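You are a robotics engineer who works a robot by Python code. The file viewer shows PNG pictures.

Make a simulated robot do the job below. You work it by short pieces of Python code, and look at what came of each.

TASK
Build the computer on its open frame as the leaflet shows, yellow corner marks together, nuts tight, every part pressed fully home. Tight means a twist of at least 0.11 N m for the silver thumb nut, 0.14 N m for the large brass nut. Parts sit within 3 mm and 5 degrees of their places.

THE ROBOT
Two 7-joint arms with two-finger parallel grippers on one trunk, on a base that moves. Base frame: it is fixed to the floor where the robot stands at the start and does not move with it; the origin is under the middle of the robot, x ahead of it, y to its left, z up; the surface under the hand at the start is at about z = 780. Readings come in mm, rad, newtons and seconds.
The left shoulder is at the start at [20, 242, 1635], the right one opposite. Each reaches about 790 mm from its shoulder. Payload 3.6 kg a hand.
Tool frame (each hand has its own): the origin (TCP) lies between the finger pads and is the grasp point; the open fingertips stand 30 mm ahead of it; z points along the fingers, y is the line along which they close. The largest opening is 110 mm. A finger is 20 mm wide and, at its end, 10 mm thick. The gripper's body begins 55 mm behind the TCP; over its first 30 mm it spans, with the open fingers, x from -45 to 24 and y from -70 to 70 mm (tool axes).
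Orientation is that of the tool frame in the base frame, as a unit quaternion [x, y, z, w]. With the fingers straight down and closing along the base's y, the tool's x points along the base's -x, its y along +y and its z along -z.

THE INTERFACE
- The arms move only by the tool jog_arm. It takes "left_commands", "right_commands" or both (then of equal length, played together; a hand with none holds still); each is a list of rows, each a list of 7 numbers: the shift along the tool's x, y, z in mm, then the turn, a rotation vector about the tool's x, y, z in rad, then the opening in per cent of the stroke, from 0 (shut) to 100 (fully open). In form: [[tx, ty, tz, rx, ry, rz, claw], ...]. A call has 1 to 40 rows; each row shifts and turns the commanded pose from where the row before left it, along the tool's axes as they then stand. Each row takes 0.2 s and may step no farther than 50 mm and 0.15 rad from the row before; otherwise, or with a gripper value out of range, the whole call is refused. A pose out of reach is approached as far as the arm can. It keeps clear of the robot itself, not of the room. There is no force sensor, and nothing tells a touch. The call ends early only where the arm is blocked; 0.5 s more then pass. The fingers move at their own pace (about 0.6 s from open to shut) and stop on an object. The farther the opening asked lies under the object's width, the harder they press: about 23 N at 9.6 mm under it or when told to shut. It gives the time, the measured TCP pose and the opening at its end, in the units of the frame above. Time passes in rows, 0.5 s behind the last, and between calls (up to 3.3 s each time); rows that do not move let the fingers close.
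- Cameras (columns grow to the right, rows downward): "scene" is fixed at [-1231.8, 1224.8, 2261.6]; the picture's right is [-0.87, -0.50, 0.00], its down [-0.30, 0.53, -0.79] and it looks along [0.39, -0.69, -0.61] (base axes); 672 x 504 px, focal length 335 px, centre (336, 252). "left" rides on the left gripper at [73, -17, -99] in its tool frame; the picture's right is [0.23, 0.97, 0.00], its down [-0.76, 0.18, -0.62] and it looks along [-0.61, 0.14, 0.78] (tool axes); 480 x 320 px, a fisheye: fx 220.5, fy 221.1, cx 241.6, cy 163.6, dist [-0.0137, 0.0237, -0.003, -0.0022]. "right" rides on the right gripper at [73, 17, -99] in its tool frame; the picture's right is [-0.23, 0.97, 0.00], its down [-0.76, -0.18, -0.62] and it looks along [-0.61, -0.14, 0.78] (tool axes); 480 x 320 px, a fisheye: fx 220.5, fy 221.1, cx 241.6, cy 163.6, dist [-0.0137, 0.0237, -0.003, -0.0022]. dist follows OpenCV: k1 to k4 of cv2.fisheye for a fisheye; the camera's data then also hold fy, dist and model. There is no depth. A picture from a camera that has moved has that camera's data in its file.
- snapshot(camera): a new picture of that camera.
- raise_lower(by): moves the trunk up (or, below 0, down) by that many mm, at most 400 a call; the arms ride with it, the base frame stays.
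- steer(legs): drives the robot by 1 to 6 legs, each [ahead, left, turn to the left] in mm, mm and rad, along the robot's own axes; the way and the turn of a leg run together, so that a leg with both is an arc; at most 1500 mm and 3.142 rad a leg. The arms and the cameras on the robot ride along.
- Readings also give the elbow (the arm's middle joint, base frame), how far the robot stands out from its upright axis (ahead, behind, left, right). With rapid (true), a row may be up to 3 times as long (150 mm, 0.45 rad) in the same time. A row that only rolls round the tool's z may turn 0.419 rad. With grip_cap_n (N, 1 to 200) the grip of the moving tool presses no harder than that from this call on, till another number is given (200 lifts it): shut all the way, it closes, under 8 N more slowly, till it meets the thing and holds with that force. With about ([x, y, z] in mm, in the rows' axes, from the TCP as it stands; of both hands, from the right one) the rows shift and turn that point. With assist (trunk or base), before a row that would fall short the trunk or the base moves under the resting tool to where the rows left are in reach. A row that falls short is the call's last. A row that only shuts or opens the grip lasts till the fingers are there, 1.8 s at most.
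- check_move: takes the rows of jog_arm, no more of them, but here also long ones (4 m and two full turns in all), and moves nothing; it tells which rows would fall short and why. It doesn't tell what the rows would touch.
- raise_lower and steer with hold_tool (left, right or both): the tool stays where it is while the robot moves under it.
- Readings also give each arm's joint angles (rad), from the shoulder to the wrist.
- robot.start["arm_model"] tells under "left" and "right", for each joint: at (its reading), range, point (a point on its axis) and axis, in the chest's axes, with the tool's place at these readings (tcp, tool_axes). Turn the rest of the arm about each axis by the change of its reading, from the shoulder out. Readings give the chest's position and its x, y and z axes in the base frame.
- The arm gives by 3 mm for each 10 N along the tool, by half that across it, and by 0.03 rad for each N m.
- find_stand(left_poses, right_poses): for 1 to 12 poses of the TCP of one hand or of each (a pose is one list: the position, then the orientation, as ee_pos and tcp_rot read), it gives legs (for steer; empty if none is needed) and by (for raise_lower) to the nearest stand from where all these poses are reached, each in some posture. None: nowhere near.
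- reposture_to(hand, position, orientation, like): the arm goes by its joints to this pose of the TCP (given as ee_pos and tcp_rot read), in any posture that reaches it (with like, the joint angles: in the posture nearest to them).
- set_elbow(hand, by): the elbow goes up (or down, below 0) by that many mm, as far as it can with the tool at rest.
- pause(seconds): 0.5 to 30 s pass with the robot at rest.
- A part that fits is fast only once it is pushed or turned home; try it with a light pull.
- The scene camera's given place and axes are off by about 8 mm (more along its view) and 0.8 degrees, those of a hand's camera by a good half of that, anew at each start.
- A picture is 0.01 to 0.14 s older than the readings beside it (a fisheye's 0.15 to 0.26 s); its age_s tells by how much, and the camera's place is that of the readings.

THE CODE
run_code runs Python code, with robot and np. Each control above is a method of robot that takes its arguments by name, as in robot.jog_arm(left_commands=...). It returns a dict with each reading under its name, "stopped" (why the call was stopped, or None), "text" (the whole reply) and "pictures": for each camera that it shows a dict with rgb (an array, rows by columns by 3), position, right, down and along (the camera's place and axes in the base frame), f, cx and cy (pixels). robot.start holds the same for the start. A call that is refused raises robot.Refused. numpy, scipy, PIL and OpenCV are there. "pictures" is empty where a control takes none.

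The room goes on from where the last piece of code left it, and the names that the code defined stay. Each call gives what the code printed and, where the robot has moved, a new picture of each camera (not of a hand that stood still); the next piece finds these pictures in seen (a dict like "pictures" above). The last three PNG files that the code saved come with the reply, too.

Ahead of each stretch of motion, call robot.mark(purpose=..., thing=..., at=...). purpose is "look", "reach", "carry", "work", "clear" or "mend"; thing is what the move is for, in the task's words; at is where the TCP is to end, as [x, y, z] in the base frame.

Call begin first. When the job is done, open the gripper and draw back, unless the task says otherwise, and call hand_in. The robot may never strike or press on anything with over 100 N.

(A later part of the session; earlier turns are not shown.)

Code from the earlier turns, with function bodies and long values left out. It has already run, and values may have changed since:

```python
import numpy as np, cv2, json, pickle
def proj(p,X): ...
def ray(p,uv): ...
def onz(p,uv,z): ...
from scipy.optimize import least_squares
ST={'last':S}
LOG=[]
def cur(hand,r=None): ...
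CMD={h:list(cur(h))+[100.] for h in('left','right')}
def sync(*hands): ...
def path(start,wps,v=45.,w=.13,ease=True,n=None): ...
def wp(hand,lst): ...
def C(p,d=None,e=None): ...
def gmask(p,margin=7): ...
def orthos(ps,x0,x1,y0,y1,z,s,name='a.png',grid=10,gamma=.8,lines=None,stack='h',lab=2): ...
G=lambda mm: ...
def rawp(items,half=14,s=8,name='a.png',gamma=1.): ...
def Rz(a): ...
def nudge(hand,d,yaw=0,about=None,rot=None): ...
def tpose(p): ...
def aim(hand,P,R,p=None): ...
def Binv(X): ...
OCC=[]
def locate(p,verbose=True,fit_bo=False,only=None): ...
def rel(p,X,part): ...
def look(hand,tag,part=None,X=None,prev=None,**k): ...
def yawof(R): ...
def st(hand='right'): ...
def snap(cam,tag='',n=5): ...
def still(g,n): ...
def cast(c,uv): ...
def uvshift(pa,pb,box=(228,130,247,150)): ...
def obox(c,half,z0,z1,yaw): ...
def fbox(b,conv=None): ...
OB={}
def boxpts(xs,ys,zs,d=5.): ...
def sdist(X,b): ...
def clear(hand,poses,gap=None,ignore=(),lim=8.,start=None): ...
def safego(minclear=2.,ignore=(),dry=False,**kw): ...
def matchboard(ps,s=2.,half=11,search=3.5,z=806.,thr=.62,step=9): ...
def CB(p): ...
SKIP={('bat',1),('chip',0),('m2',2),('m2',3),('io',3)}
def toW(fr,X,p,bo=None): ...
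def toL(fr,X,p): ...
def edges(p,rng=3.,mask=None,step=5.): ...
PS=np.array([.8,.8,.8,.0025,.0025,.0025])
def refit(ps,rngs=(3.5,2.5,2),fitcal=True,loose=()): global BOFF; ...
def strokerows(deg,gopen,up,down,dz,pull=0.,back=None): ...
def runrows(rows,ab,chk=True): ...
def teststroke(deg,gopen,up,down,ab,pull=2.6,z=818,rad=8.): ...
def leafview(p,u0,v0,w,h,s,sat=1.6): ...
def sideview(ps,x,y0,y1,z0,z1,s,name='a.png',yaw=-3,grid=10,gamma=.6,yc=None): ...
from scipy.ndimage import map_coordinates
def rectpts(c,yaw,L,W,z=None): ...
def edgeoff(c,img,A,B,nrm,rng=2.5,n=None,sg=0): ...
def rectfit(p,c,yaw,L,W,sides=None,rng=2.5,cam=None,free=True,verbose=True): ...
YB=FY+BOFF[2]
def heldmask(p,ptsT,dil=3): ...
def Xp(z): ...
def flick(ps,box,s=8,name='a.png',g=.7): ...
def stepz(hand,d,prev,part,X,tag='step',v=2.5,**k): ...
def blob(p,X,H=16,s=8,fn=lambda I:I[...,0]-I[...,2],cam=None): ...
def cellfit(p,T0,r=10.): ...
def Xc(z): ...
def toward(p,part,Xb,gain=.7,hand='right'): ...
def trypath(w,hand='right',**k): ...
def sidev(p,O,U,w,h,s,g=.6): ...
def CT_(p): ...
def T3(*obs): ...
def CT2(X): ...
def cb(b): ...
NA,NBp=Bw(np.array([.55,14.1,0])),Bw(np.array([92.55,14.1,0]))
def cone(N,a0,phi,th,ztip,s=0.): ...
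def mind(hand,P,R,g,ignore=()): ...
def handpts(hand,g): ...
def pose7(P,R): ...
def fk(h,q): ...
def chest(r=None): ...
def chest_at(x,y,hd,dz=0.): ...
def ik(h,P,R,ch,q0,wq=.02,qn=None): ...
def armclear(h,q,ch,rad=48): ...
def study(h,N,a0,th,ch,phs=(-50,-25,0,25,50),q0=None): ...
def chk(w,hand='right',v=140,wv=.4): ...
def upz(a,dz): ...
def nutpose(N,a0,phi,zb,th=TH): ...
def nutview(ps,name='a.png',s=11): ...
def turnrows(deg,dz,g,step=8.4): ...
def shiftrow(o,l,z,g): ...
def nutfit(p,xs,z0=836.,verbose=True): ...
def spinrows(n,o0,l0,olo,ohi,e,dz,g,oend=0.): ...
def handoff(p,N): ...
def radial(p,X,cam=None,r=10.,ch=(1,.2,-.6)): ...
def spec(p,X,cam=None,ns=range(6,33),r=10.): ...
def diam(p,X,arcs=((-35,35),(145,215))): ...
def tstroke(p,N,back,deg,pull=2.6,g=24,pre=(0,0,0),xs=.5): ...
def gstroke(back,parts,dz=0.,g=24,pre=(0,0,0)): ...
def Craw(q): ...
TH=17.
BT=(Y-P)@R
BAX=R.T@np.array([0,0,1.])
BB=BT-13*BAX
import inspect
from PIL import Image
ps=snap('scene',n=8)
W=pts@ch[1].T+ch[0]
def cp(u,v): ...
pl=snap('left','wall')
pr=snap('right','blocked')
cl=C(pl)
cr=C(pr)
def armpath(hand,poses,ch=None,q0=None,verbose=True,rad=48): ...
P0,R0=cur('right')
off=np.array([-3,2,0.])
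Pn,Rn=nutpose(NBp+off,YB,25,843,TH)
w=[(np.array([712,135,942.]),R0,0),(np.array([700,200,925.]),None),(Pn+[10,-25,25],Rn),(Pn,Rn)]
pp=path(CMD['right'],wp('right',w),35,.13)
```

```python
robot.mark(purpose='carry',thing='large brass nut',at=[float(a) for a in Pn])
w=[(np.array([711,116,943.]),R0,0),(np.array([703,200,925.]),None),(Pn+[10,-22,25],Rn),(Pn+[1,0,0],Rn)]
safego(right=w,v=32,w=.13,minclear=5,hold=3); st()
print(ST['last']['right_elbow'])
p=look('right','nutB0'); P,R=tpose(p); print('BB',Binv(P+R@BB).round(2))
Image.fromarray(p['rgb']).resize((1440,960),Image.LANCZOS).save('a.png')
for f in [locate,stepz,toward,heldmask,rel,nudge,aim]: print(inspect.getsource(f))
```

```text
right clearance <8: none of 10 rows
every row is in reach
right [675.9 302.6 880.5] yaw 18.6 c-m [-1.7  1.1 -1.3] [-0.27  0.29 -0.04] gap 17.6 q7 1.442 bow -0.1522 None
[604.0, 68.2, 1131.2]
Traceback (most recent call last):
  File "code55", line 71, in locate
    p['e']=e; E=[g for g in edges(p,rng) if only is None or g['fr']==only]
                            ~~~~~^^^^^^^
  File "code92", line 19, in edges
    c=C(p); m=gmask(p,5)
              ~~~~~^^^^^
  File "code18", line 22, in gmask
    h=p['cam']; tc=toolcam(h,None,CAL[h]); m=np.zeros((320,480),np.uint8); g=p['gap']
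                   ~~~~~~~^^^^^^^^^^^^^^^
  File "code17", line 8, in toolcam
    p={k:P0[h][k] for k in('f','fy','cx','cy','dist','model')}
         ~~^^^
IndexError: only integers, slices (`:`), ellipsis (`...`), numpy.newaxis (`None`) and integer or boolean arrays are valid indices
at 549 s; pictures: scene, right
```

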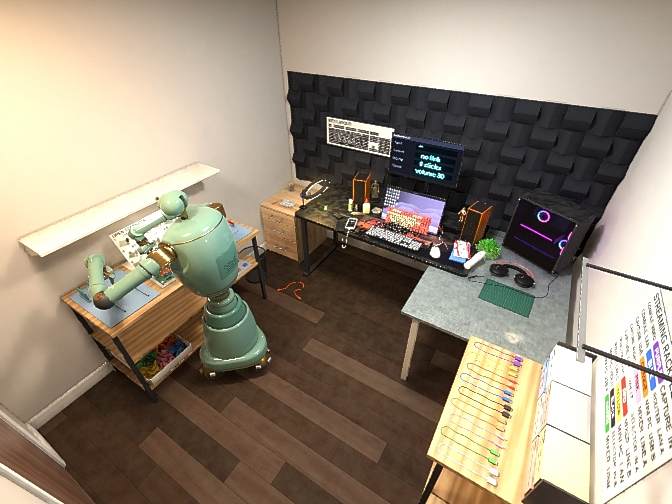

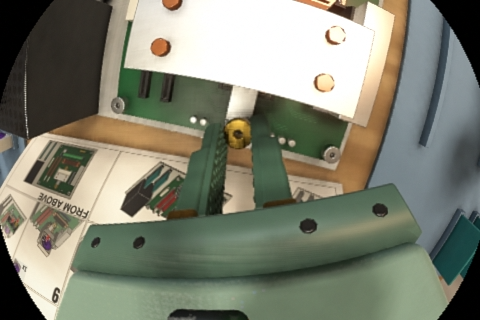

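```python
P0=robot.start['pictures']
import types,dis
used=set()
def gl(code):
    for i in dis.get_instructions(code):
        if i.opname=='LOAD_GLOBAL': used.add(i.argval)
    for c in code.co_consts:
        if isinstance(c,types.CodeType): gl(c)
for k,v in list(globals().items()):
    if isinstance(v,types.FunctionType) and v.__code__.co_filename.startswith('code'): gl(v.__code__)
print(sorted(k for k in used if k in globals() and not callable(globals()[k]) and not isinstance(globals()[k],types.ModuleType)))
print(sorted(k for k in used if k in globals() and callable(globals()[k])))
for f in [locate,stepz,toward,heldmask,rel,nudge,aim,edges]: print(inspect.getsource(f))
```

```text
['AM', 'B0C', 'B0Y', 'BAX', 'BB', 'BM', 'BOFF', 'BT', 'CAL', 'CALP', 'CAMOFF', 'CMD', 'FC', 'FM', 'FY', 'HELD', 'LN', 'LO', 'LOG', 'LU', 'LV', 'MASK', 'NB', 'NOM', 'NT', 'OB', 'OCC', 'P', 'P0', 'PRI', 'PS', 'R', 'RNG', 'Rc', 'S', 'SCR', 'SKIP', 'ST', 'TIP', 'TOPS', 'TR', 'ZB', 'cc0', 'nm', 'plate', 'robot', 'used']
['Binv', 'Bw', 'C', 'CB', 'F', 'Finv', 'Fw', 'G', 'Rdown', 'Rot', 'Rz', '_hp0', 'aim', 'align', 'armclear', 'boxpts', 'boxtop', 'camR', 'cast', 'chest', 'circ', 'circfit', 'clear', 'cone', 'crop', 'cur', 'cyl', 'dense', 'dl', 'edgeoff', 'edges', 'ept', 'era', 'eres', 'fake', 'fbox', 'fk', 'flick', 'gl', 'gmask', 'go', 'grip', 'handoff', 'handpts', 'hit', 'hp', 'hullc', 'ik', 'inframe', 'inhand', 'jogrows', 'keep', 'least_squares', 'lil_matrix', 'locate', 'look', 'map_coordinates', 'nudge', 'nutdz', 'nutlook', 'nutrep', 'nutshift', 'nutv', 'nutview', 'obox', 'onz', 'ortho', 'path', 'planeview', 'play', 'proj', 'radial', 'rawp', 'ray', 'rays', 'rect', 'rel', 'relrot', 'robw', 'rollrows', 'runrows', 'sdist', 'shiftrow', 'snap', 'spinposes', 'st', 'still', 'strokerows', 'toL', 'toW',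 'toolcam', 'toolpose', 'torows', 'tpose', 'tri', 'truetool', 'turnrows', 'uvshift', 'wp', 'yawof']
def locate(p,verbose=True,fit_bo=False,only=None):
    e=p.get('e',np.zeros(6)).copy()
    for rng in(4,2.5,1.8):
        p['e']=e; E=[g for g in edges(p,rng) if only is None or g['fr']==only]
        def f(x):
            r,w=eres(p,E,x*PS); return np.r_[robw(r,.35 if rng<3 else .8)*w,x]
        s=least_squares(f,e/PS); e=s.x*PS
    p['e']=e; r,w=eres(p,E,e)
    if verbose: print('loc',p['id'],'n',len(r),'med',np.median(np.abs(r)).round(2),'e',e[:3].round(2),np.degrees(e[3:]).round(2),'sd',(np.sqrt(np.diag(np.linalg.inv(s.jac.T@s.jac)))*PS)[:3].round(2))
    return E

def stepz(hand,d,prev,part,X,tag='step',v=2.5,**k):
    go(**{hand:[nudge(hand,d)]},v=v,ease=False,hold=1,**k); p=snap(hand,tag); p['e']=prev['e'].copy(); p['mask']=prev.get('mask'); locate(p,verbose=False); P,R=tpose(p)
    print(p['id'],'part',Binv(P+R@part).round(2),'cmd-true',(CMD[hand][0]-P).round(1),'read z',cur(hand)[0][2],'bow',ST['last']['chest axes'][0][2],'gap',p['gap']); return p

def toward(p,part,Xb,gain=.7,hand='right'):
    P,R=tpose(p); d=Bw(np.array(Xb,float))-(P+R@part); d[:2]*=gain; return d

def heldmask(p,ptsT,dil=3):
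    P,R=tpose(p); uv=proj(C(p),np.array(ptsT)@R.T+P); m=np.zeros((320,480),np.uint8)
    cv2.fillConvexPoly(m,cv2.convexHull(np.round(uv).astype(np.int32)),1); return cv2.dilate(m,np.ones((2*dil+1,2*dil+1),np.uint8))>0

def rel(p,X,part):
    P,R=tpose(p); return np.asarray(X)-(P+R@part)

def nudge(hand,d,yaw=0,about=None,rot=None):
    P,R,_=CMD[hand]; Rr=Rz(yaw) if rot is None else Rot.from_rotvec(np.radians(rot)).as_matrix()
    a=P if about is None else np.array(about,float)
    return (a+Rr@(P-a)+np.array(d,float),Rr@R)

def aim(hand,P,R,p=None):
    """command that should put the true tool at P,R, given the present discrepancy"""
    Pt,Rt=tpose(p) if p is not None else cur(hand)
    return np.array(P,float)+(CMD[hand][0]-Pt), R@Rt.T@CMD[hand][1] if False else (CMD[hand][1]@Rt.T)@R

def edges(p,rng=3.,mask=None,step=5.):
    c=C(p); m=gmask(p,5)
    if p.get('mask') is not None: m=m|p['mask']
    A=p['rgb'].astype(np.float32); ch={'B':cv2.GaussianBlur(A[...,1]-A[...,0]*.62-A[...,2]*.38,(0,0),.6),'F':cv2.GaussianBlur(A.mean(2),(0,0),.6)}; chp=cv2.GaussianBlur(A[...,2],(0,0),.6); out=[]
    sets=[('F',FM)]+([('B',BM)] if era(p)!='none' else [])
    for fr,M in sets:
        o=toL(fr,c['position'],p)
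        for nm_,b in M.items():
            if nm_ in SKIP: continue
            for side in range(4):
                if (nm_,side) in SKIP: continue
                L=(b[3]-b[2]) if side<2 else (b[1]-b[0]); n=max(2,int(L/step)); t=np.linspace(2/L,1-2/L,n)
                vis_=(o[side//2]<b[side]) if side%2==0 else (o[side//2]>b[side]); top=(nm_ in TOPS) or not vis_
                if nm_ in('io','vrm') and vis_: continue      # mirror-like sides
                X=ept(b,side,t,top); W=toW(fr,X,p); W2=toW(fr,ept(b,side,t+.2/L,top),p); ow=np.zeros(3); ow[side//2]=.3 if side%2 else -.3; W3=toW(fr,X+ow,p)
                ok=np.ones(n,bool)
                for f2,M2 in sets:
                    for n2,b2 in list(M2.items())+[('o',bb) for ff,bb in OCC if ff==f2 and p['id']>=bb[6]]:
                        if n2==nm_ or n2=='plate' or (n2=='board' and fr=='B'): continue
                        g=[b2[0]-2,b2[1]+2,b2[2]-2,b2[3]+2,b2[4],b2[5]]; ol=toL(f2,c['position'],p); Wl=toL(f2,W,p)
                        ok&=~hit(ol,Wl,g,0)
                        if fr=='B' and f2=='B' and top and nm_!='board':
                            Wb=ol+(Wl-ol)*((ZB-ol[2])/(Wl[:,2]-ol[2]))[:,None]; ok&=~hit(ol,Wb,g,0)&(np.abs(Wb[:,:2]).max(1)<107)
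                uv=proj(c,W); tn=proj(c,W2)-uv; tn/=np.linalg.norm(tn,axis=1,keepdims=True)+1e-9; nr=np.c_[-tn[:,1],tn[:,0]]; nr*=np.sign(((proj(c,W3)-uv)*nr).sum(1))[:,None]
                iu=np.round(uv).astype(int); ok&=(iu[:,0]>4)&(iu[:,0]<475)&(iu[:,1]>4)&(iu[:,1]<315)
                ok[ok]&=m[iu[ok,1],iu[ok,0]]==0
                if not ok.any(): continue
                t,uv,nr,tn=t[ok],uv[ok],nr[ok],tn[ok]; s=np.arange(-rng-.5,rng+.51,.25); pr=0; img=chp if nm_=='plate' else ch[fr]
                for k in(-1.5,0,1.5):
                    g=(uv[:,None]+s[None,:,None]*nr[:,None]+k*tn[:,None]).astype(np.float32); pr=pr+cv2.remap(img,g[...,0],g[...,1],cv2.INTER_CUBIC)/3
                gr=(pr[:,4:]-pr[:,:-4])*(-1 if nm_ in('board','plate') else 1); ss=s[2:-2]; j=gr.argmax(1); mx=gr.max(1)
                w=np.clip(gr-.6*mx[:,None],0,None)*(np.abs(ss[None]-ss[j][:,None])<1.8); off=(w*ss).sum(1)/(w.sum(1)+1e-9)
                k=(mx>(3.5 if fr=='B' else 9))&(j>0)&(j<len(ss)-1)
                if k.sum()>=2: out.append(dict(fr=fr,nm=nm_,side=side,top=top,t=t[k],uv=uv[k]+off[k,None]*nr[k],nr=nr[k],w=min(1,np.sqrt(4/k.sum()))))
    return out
at 549 s; pictures: none, as the robot has not moved
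```

```python
print(OCC,SKIP)
def showE(p,E,s=3,name='a.png'):
    from PIL import ImageDraw
    im=Image.fromarray(p['rgb']).resize((480*s,320*s),Image.LANCZOS); d=ImageDraw.Draw(im)
    for g in E:
        for u,v in g['uv']: d.ellipse([(u+.5)*s-2,(v+.5)*s-2,(u+.5)*s+2,(v+.5)*s+2],fill=(255,0,0))
    return im,d
p=snap('right','nutB0'); E=locate(p); P,R=tpose(p); print('BB',Binv(P+R@BB).round(2),'axis',(R@BAX).round(3),'cmd-true',(CMD['right'][0]-P).round(1))
im,d=showE(p,E)
for X in([92.55,14.1,835],[92.55,14.1,822.3]):
    u,v=proj(CB(p),np.array(X)); d.ellipse([(u+.5)*3-4,(v+.5)*3-4,(u+.5)*3+4,(v+.5)*3+4],outline=(0,255,255))
im.save('a.png')
```

```text
[('B', [-109, -91, -109, -91, 806, 820, 30]), ('B', [-109, -91, 91, 109, 806, 820, 30]), ('B', [91, 109, -109, -91, 806, 820, 30]), ('B', [91, 109, 91, 109, 806, 820, 30]), ('B', [-4, 4, 10, 18, 806, 833, 0]), ('B', [88, 96, 10, 18, 806, 833, 0]), ('B', [-45, -16, -35, -6, 806, 812, 0]), ('B', [-45, -16, 46, 74, 806, 812, 0]), ('B', [-44, -15, -33, 72, 806.9, 820, 132]), ('B', [-42, -17, -36, 76, 806.9, 826, 174]), ('B', [11, 64, -34, 63, 815, 928, 191]), ('B', [-8, 101, 4, 25, 815, 836, 191]), ('B', [-10, 11, 3.5, 24.5, 822, 836, 214])] {('m2', 2), ('chip', 0), 'm2', ('m2', 3), 'cpu', ('bat', 1), ('io', 3)}
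loc 222 n 68 med 0.29 e [0.15 0.91 0.53] [ 0.06 -0.03  0.  ] sd [0.24 0.38 0.3 ]
BB [ 92.36  16.52 844.83] axis [-0.004 -0.005  1.   ] cmd-true [-1.9 -0.2 -1.9]
at 549 s; pictures: a.png
```

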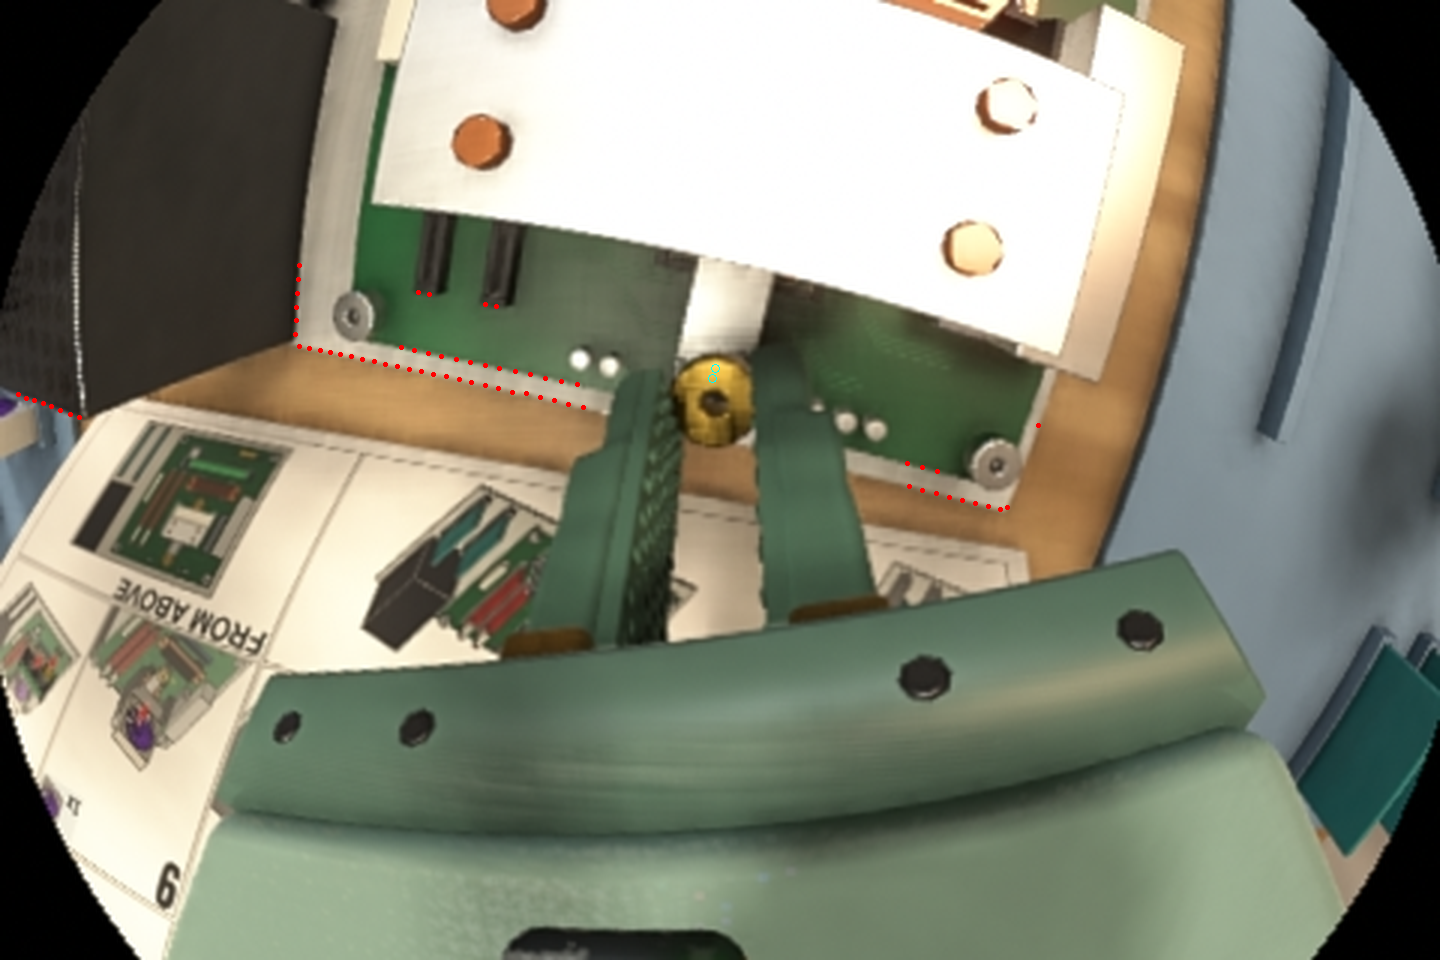

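```python
flick([LOG[218],LOG[220],p],(208,103,268,163),8,'a.png',.7)
```

```text
at 549 s; pictures: a.png
```

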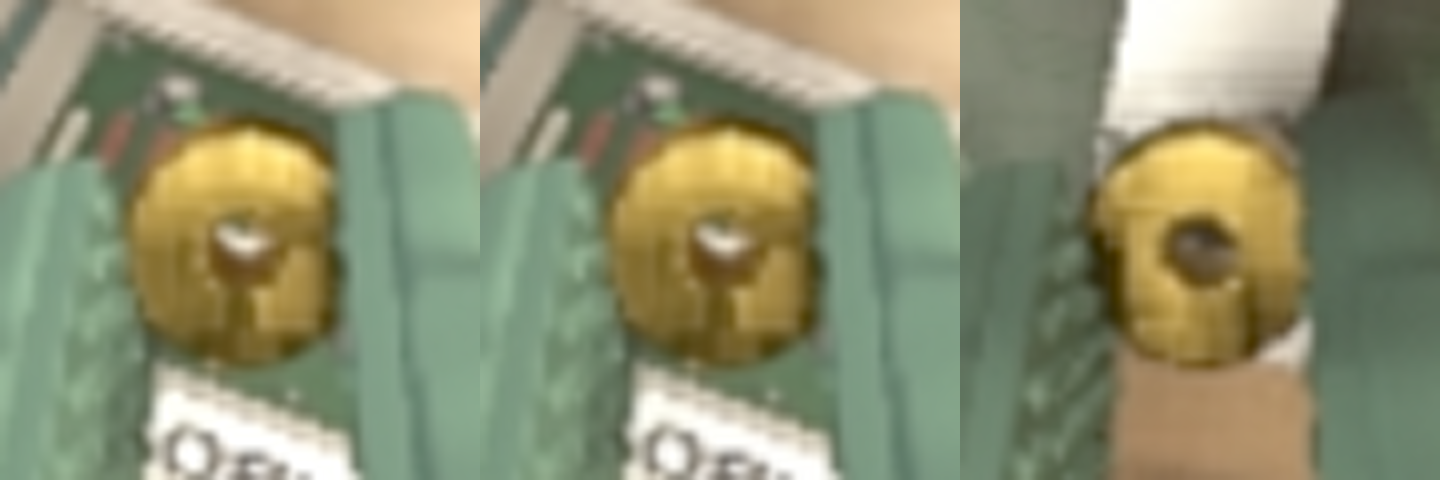

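```python
cb=CB(p); img=p['rgb'].astype(float)**.8
for y,n_ in((14.1-8,-1),(14.1+8,1)):
    o=edgeoff(cb,img,np.array([72,y,822.3]),np.array([84,y,822.3]),np.array([0,n_,0.]),3.5); print([round(y+n_*a[1],2) for a in o])
I1=orthos([cb],60,120,-20,50,822.3,8,None,5)
I2=orthos([cb],85,115,-115,-85,816,8,None,5); I3=orthos([cb],85,115,85,115,816,8,None,5)
Image.fromarray(np.hstack([I1,np.vstack([I2,I3])])).save('a.png')
rawp([[(q_,tpose(q_)[0]+tpose(q_)[1]@BT,[]) for q_ in (LOG[215],LOG[216],LOG[217],p)]],22,8,'b.png',.8)
print([(q_['id'],q_['tag'],q_['gap']) for q_ in LOG[212:]])
```

```text
[np.float64(3.3), np.float64(3.3), np.float64(3.3), np.float64(3.2)]
[np.float64(23.1), np.float64(23.2), np.float64(23.3), np.float64(23.2)]
[(212, 'brassA end', 18.9), (213, 'brassA end2', 19.1), (214, 'brassA done', 27.9), (215, 'brassB hover', 27.9), (216, 'brassB low', 27.9), (217, 'brassB grip', 17.6), (218, 'brassB over', 17.6), (219, 'wall', 59.6), (220, 'blocked', 17.6), (221, 'nutB0', 17.6), (222, 'nutB0', 17.6)]
at 549 s; pictures: a.png, b.png
```

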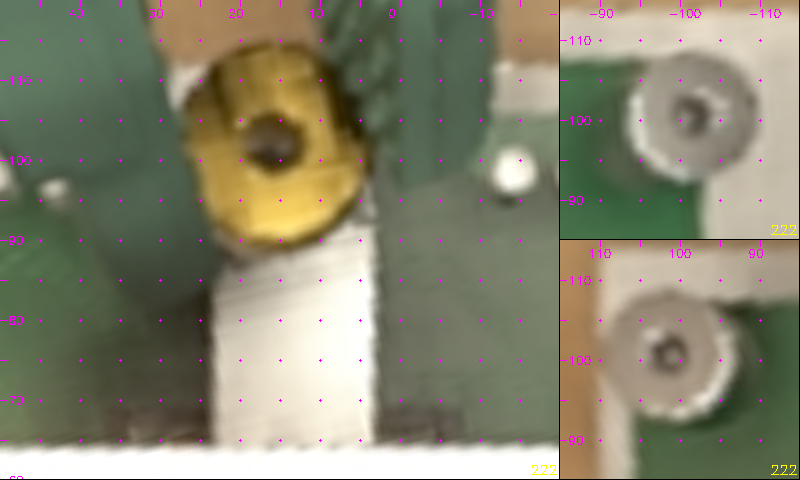

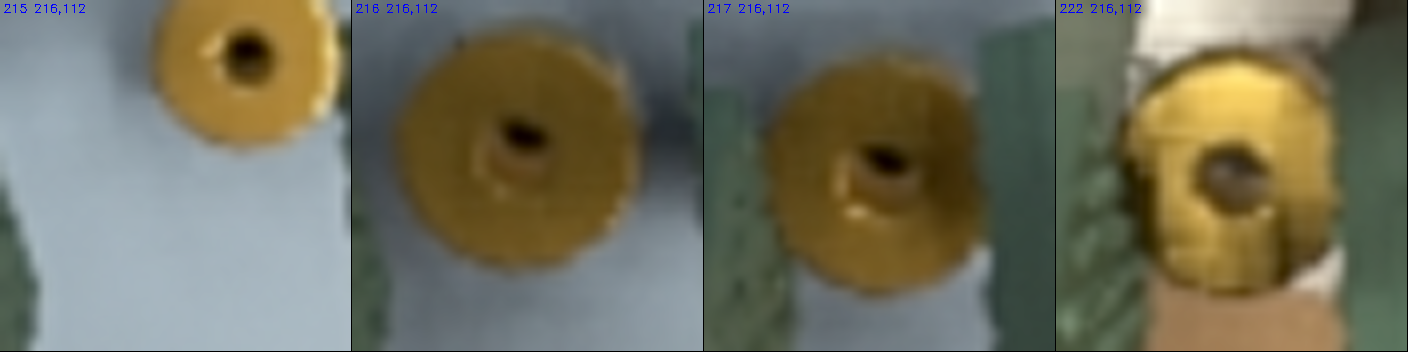

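```python
d=toward(p,BB,[92.55,13.8,838],.85); print(d.round(2))
p=stepz('right',d,p,BB,None,'nutB1',v=5)
def bar(p):
    cb=CB(p); img=p['rgb'].astype(float)**.8; out=[]
    for y,n_ in((3.5,-1),(23.5,1)):
        o=edgeoff(cb,img,np.array([70,y,822.3]),np.array([79,y,822.3]),np.array([0,n_,0.]),2.5); out.append(np.median([y+n_*a[1] for a in o]))
    print('bar',np.round(out,2),'mid %.2f'%np.mean(out))
bar(p); orthos([CB(p)],60,120,-20,50,835,8,'a.png',5);
```

```text
[-0.1  -2.31 -6.83]
223 part [ 91.94  14.1  837.87] cmd-true [-1.3 -0.2 -1.8] read z 873.7 bow -0.1522 gap 17.6
bar [ 3.6 23.5] mid 13.55
at 550 s; pictures: scene, right, a.png
```

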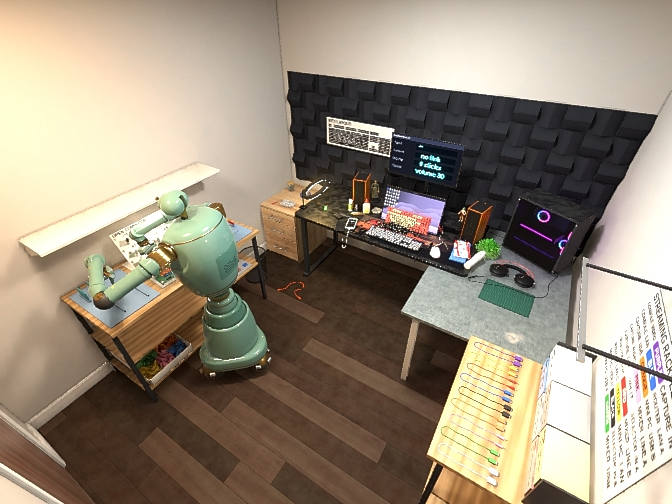

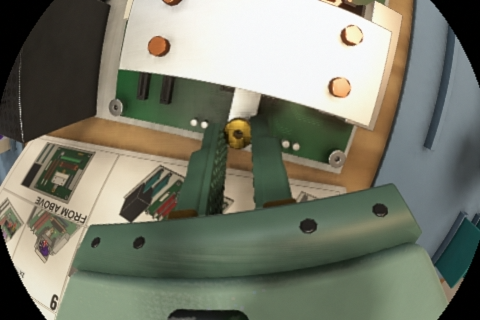

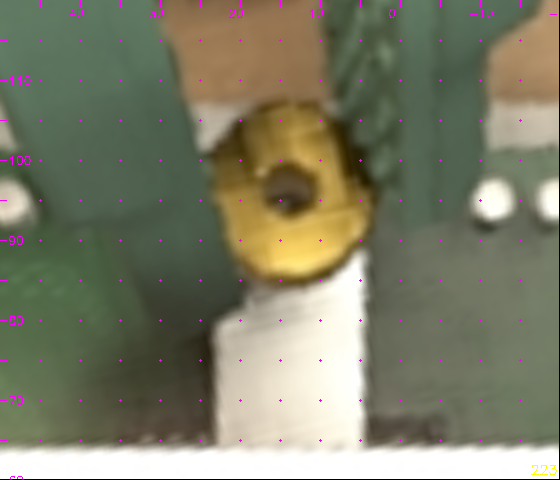

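```python
d=toward(p,BB,[92.55,13.9,831],.9); print(d.round(2))
p=stepz('right',d,p,BB,None,'nutB2',v=3.5); bar(p); p1=p
P,R=tpose(p)
if (CMD['right'][0]-P)[2]>-3.2:
    d=toward(p,BB,[92.55,14.0,825],.6); p=stepz('right',d,p,BB,None,'nutB3',v=3); bar(p)
nutview([LOG[222],p1,p],s=8)
```

```text
[ 0.52 -0.24 -6.87]
224 part [ 92.46  13.7  830.69] cmd-true [-1.3  0.  -1.5] read z 866.0 bow -0.1523 gap 17.6
bar [ 3.4 23.3] mid 13.35
225 part [ 92.37  14.36 826.21] cmd-true [-1.2 -0.4 -2.7] read z 862.0 bow -0.152 gap 17.6
bar [ 3.3 23.3] mid 13.30
at 551 s; pictures: scene, right, a.png
```

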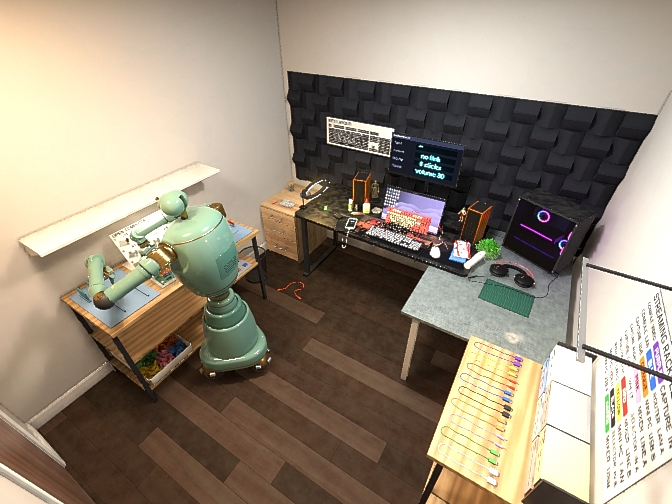

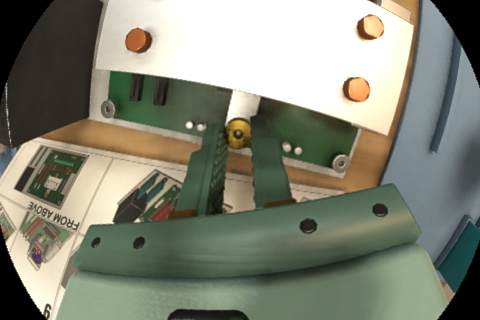

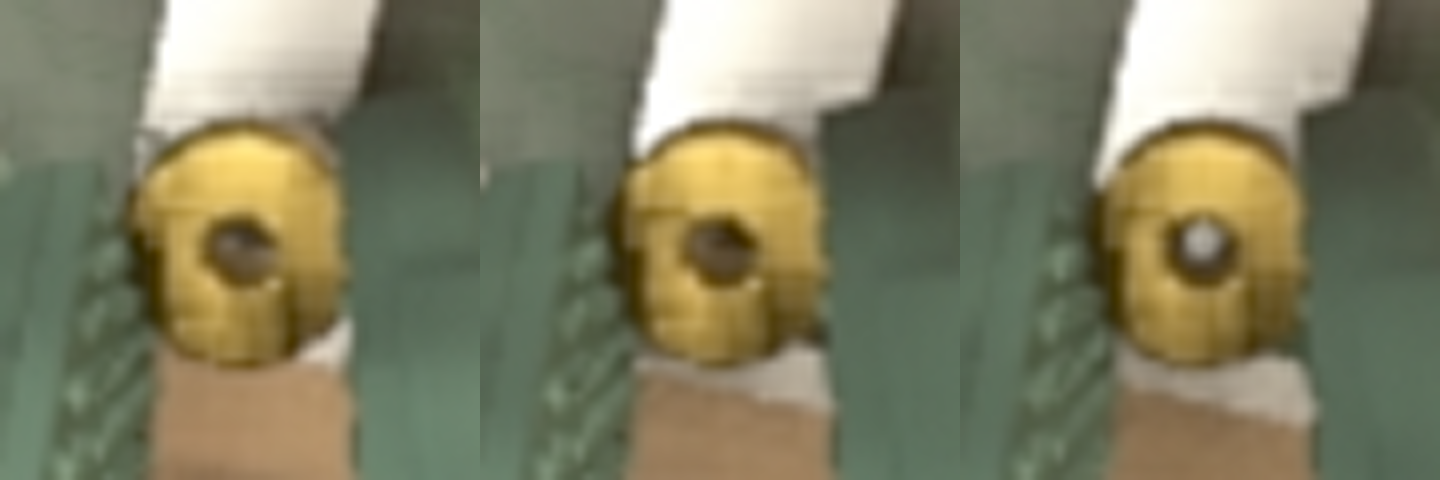

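```python
robot.mark(purpose='work',thing='large brass nut',at=[float(a) for a in cur('right')[0]])
rows=[shiftrow(0,0,-.9,0),shiftrow(0,0,-.9,0)]+turnrows(-52,-.1,0)+still(0,1)
runrows(rows,BT); st(); p=look('right','nutB4',prev=None); P,R=tpose(p); print('BB',Binv(P+R@BB).round(2),'cmd-true',(CMD['right'][0]-P).round(1),handoff(p,NBp),mind('right',P,R,17.6,('stud_b','cbar')))
print(diam(p,(92.55,14.1,838))); nutview([LOG[225],p],s=9)
```

```text
right [675.  293.8 862.3] yaw -32.8 c-m [-1.4 -0.1 -4.4] [-0.76  0.22 -0.43] gap 17.6 q7 2.133 bow -0.1517 None
loc 226 n 70 med 0.37 e [-1.88  0.78  0.21] [-0.09  0.17  0.23] sd [0.26 0.17 0.17]
BB [ 90.95  14.05 825.99] cmd-true [ 0.1 -0.2 -4.2] (np.float64(-1.4082880320527362), np.float64(-0.8174832268775557), np.float64(833.1667689715231)) (9.8, 'body', 'fins')
(array([21.87, 18.9 , 19.2 ]), np.float64(976.6))
at 554 s; pictures: scene, right, a.png
```

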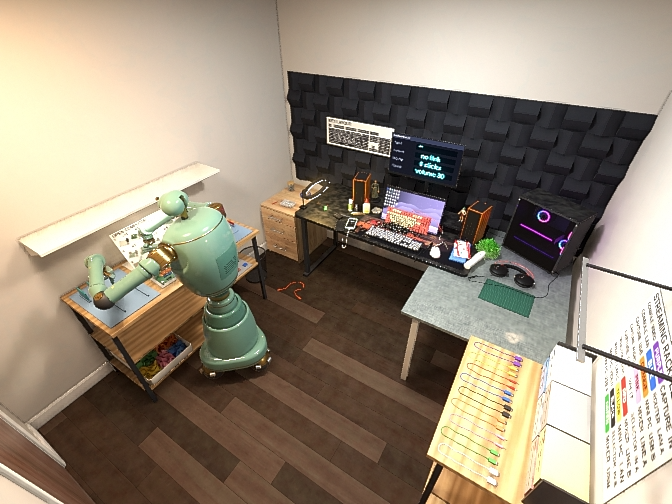

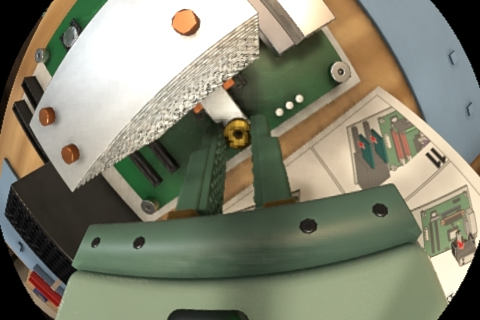

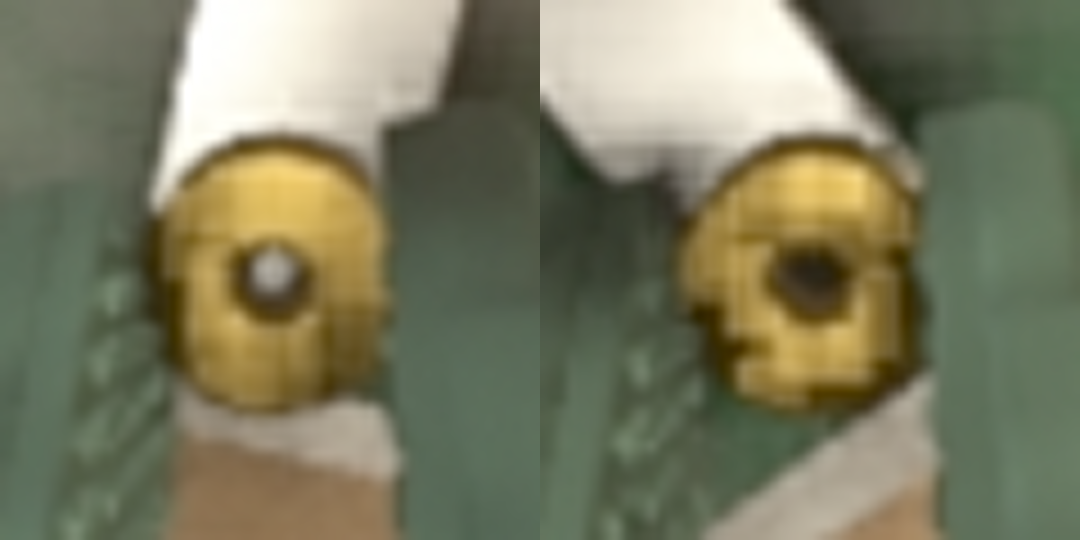

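```python
rows=still(G(24),2)+turnrows(26.5,0,G(24))+still(G(24),2)
runrows(rows,BT); st(); p=look('right','nutB5',prev=None); P,R=tpose(p); print('cmd-true',(CMD['right'][0]-P).round(1),np.round(handoff(p,NBp),2),mind('right',P,R,24,('stud_b','cbar')))
print(diam(p,(92.55,14.1,838))); nutfit(p,92.55,838); nutview([LOG[226],p],s=9); bar(p)
im,d=showE(p,locate(p)); im.save('b.png')
```

```text
right [676.4 296.2 859.3] yaw -6.7 c-m [-1.4  1.3 -1.4] [-0.33 -0.19 -0.18] gap 23.7 q7 1.747 bow -0.1522 None
loc 227 n 85 med 0.23 e [-0.29  0.44  0.15] [-0.01 -0.01  0.08] sd [0.17 0.16 0.17]
cmd-true [-1.5  0.4 -1.3] [  0.04  -0.64 830.25] (19.3, 'finger', 'cbase')
(array([18.5 , 19.68, 20.3 ]), np.float64(973.5))
nutfit 227 [92.35 13.98] r 10.350 -> top z 842.6 n 72 cam [ 61.  32. 974.]
bar [ 2.7 23. ] mid 12.85
loc 227 n 85 med 0.23 e [-0.29  0.44  0.15] [-0.01 -0.01  0.08] sd [0.17 0.16 0.17]
at 556 s; pictures: scene, right, a.png, b.png
```

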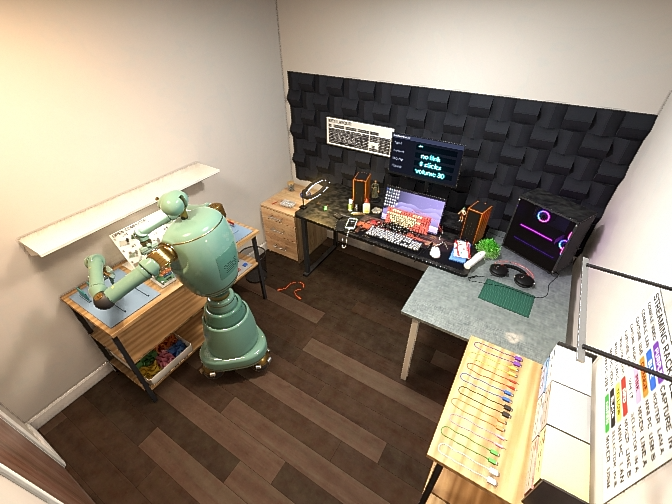

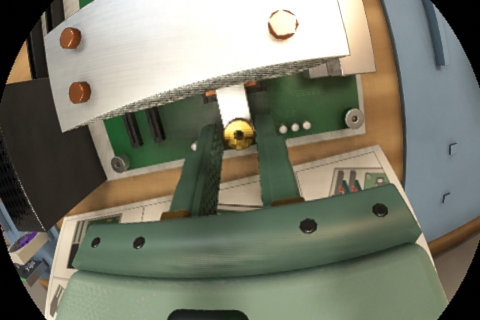

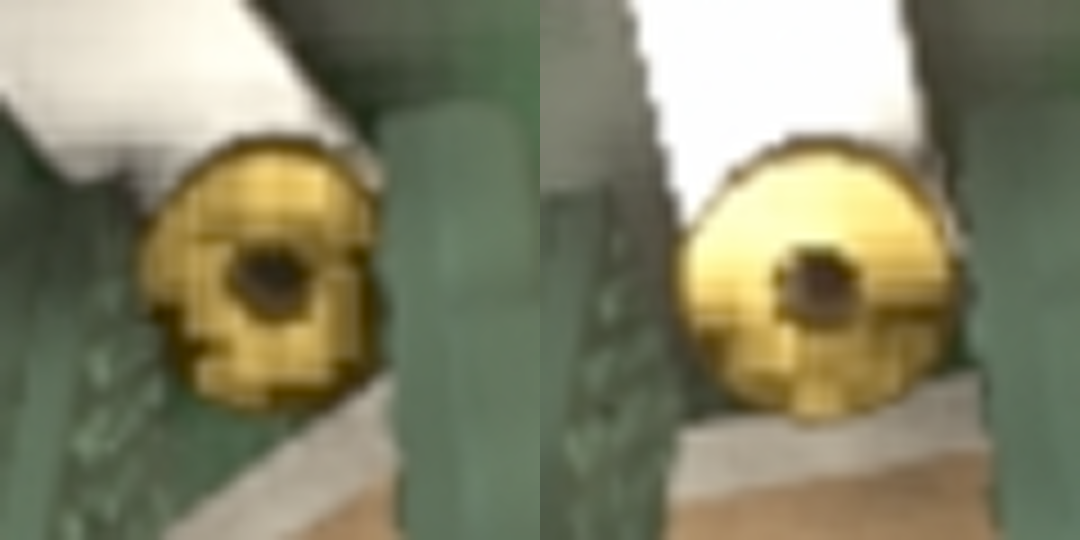

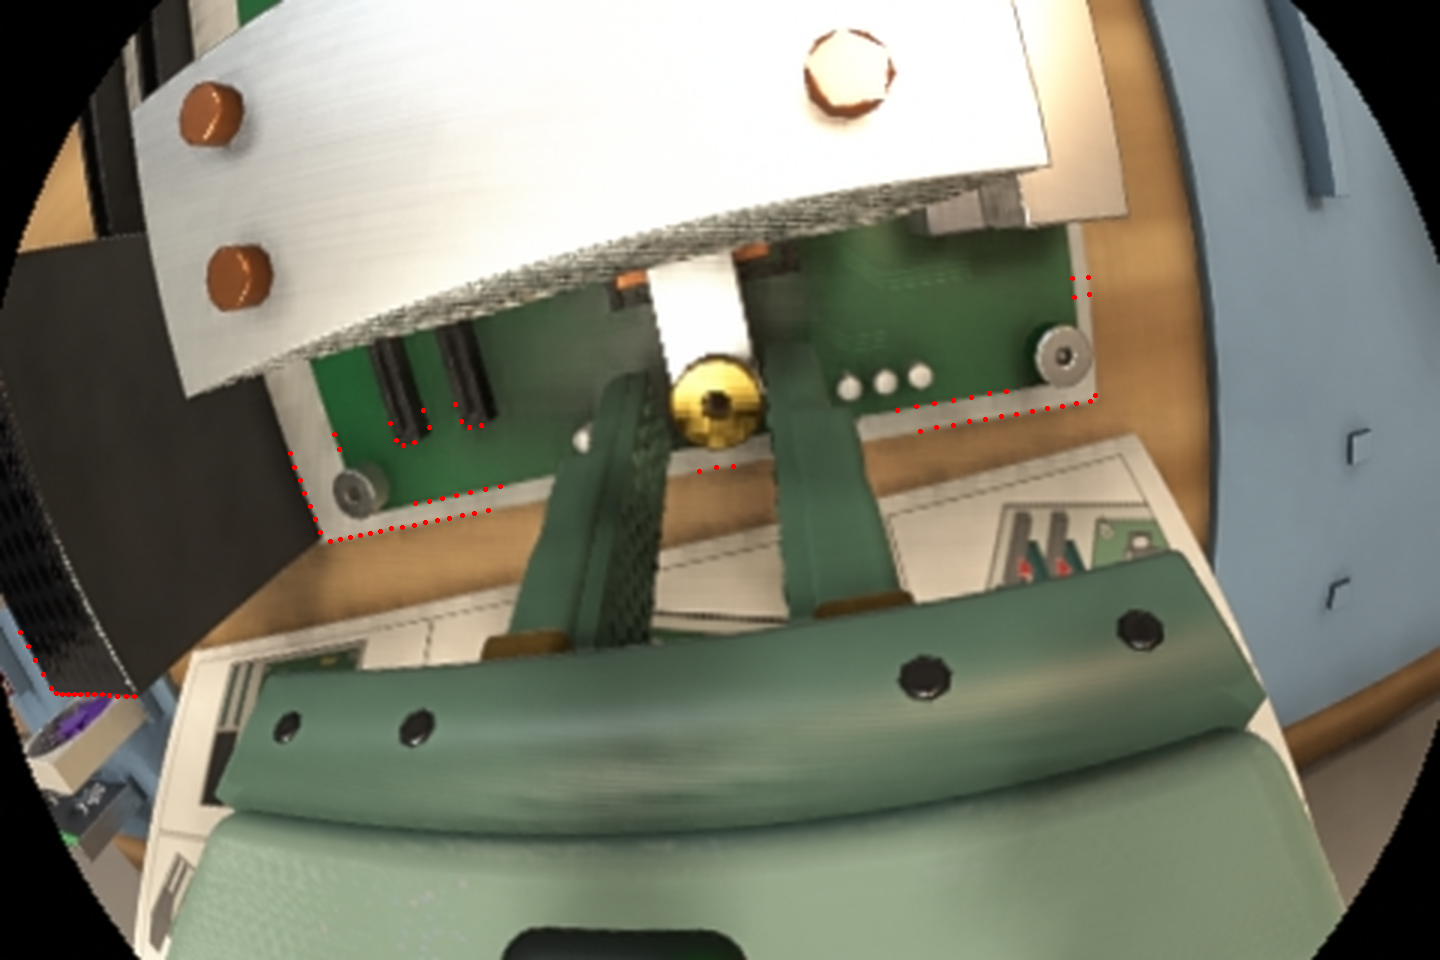

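```python
def spin2(n,o0,l0,olo,ohi,e,dz,g,oend=0.):
    mid=(olo+ohi)/2; amp=(ohi-olo)/2
    cyc=[(-1,-1),(-.55,-1),(.3,-1),(1,-1),(1,0),(1,1),(.55,1),(-.3,1),(-1,1),(-1,0)]
    pts=[((o0+olo)/2,0.),(olo,0.)]+[(mid+amp*a,e*b) for a,b in cyc]*n+[((olo+oend)/2,0.),(oend,0.)]
    rows=[]; prev=(o0,l0)
    for q in pts: rows.append(shiftrow(q[0]-prev[0],q[1]-prev[1],dz/len(pts),g)); prev=q
    return rows
pB=[p]
o0,l0,zt=handoff(p,NBp)
runrows(spin2(11,o0,l0,-9.5,8,5.8,-.7,G(24))+still(G(24),2),BT); st()
p=look('right','nutB spin',prev=p); pB.append(p); print(np.round(handoff(p,NBp),2),diam(p,(92.55,14.1,838))); nutfit(p,92.55,838); bar(p); nutview(pB[-3:],s=8)
```

```text
right [675.6 296.5 858.5] yaw -6.8 c-m [-0.5  1.6 -1.3] [-0.2  -0.2  -0.08] gap 23.7 q7 1.754 bow -0.1535 None
loc 228 n 85 med 0.25 e [0.13 0.48 0.38] [-0.   -0.01  0.07] sd [0.17 0.17 0.18]
[ -0.15  -0.5  829.83] (array([18.5 , 19.62, 20.06]), np.float64(973.1))
nutfit 228 [92.13 14.07] r 10.317 -> top z 842.1 n 72 cam [ 61.  32. 973.]
bar [ 2.8 23. ] mid 12.90
at 580 s; pictures: scene, a.png
```

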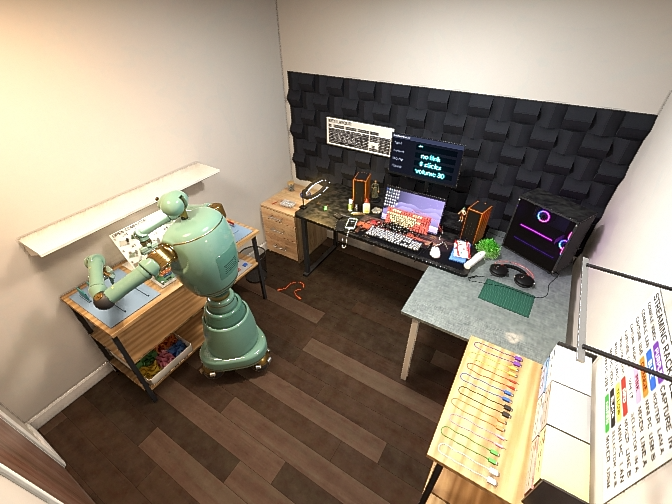

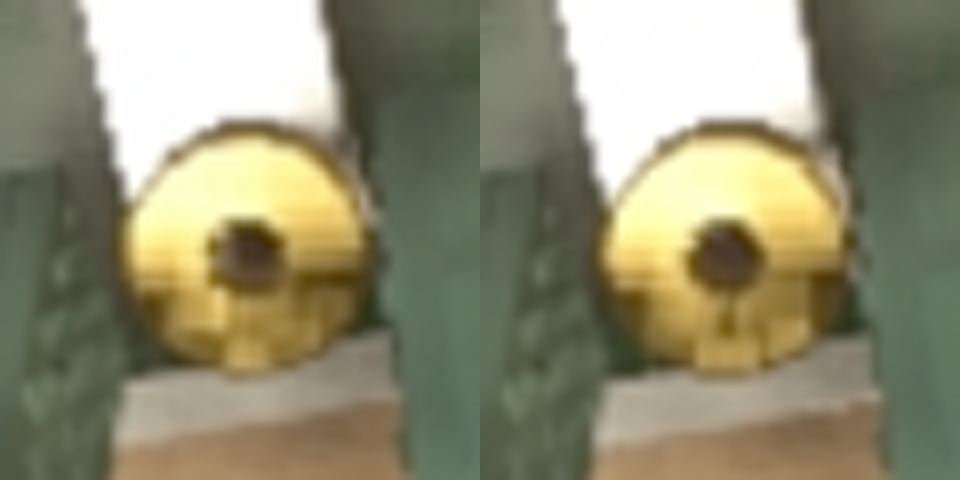

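```python
o0,l0,zt=handoff(p,NBp)
runrows(spin2(15,o0,l0,-9.5,8,6.3,-1.0,G(24))+still(G(24),2),BT); st()
p=look('right','nutB spin',prev=p); pB.append(p); print(np.round(handoff(p,NBp),2),diam(p,(92.55,14.1,838))); nutfit(p,92.55,838); bar(p); nutview(pB[-3:],s=8)
```

```text
right [676.1 298.  859.2] yaw -6.7 c-m [-0.8  0.6 -3. ] [-0.19  0.15 -0.2 ] gap 23.7 q7 1.754 bow -0.1518 None
loc 229 n 72 med 0.21 e [-0.37  1.05  0.36] [-0.04 -0.01  0.04] sd [0.2  0.42 0.44]
[ -0.84   1.01 830.22] (array([17.87, 19.45, 20.14]), np.float64(973.3))
nutfit 229 [92.21 14.82] r 10.309 -> top z 842.1 n 72 cam [ 59.  34. 973.]
bar [ 3.6 23.8] mid 13.70
at 612 s; pictures: scene, a.png
```

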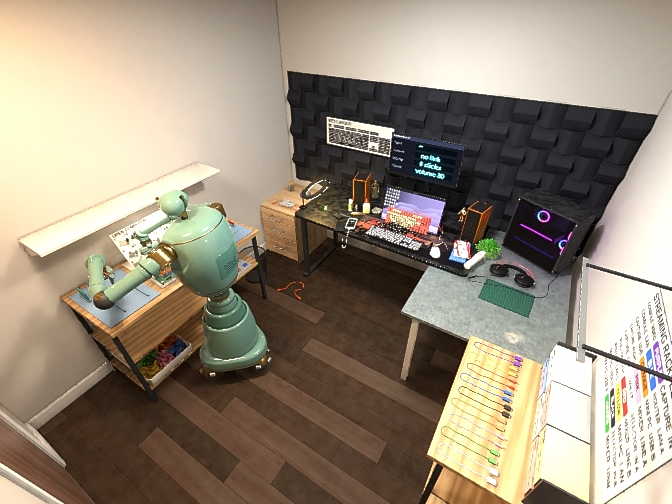

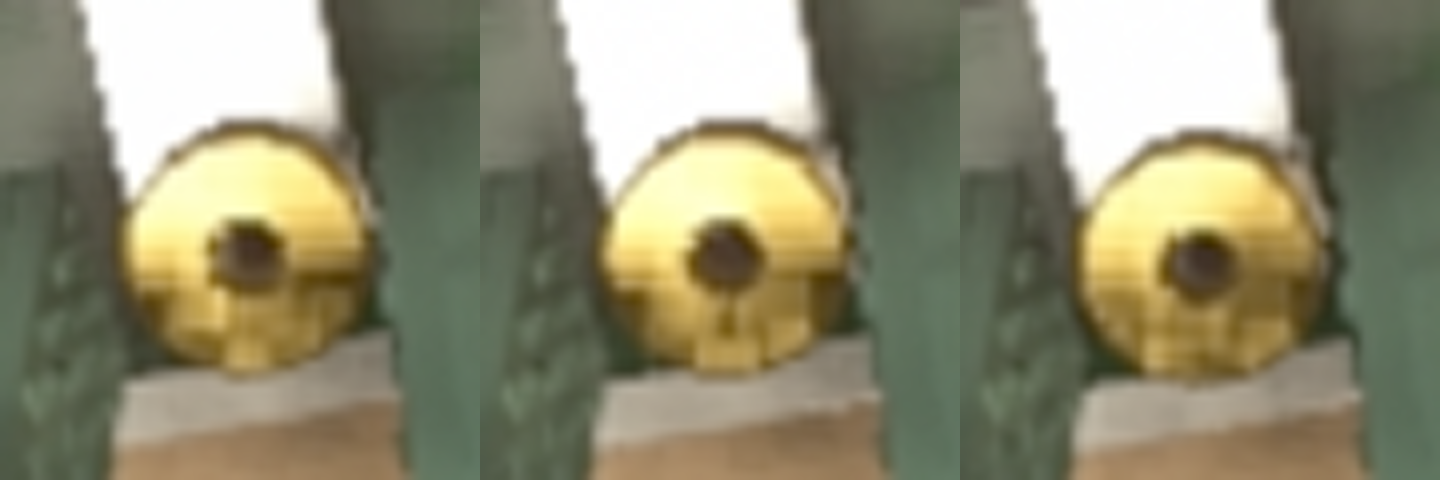

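```python
def castOB(c,uv,skip=('shelf',)):
    D=np.array([ray(c,a) for a in uv]); o=c['position']; T=np.full(len(D),1e9); names=np.array(['']*len(D),dtype=object)
    for n,b in OB.items():
        if n in skip: continue
        ol=(o-b['c'])@b['R']; dl=D@b['R']; dl=np.where(np.abs(dl)<1e-9,1e-9,dl)
        t1=(-b['h']-ol)/dl; t2=(b['h']-ol)/dl; tn=np.minimum(t1,t2).max(1); tf=np.maximum(t1,t2).min(1); k=(tn<tf)&(tn>0)&(tn<T); T[k]=tn[k]; names[k]=n
    return o+D*T[:,None],names,T
def relpose(pa,pb,excl=None,verbose=True):
    ca=C(pa); A=cv2.GaussianBlur(np.sqrt(pa['rgb'].astype(np.float32).mean(2)),(0,0),1.); Bm=cv2.GaussianBlur(np.sqrt(pb['rgb'].astype(np.float32).mean(2)),(0,0),1.)
    g=np.hypot(cv2.Sobel(A,cv2.CV_32F,1,0),cv2.Sobel(A,cv2.CV_32F,0,1)); m=(gmask(pa,8)>0)|(gmask(pb,8)>0); yy,xx=np.mgrid[:320,:480]
    m|=np.hypot(xx-241,yy-163)>225; m|=(yy<6)|(yy>313)
    if excl is not None: m|=excl
    k=np.argwhere((g>1.5)&~m); k=k[np.random.default_rng(0).permutation(len(k))[:2500]]; uv=k[:,::-1].astype(float)
    X,nm_,T=castOB(ca,uv); ok=T<600; X=X[ok]; a=A[k[ok,0],k[ok,1]]
    def f(x):
        u=proj(C(pb,e=x[:6]*PS),X); return (map_coordinates(Bm,[u[:,1],u[:,0]],order=1,mode='nearest')*(1+x[6]*.1)-a)
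    e0=pb.get('e',pa['e']); s=least_squares(f,np.r_[e0/PS,0],loss='soft_l1',f_scale=.1,diff_step=None,x_scale=1,jac='3-point')
    pb['e']=s.x[:6]*PS
    if verbose: print('rel',pa['id'],pb['id'],'n',len(X),'med',np.median(np.abs(s.fun)).round(3),'e',pb['e'][:3].round(2),np.degrees(pb['e'][3:]).round(2))
yy,xx=np.mgrid[:320,:480]; ex=np.hypot(xx-239,yy-134)<22
for q_ in pB[1:]: relpose(pB[0],q_,ex)
for q_ in pB: print(np.round(handoff(q_,NBp),2),diam(q_,(92.55,14.1,838))); nutfit(q_,92.55,838); bar(q_)
orthos([CB(q_) for q_ in pB],78,108,-1,29,838,16,'a.png',5);
```

```text
rel 227 228 n 2492 med 0.138 e [0.17 0.43 0.33] [ 0.01 -0.    0.04]
rel 227 229 n 2492 med 0.179 e [-0.4   0.14  0.42] [0.07 0.04 0.03]
[  0.04  -0.64 830.24] (array([18.5 , 19.67, 20.3 ]), np.float64(973.5))
nutfit 227 [92.35 13.99] r 10.348 -> top z 842.6 n 72 cam [ 61.  32. 974.]
bar [ 2.7 23. ] mid 12.85
[ -0.1   -0.54 829.78] (array([18.49, 19.62, 20.05]), np.float64(973.1))
nutfit 228 [92.18 14.04] r 10.315 -> top z 842.1 n 72 cam [ 61.  32. 973.]
bar [ 2.8 23. ] mid 12.90
[ -0.8    0.17 830.29] (array([18.25, 19.48, 20.17]), np.float64(973.5))
nutfit 229 [92.26 13.94] r 10.314 -> top z 842.1 n 72 cam [ 59.  33. 973.]
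bar [ 2.8 22.9] mid 12.85
at 612 s; pictures: a.png
```

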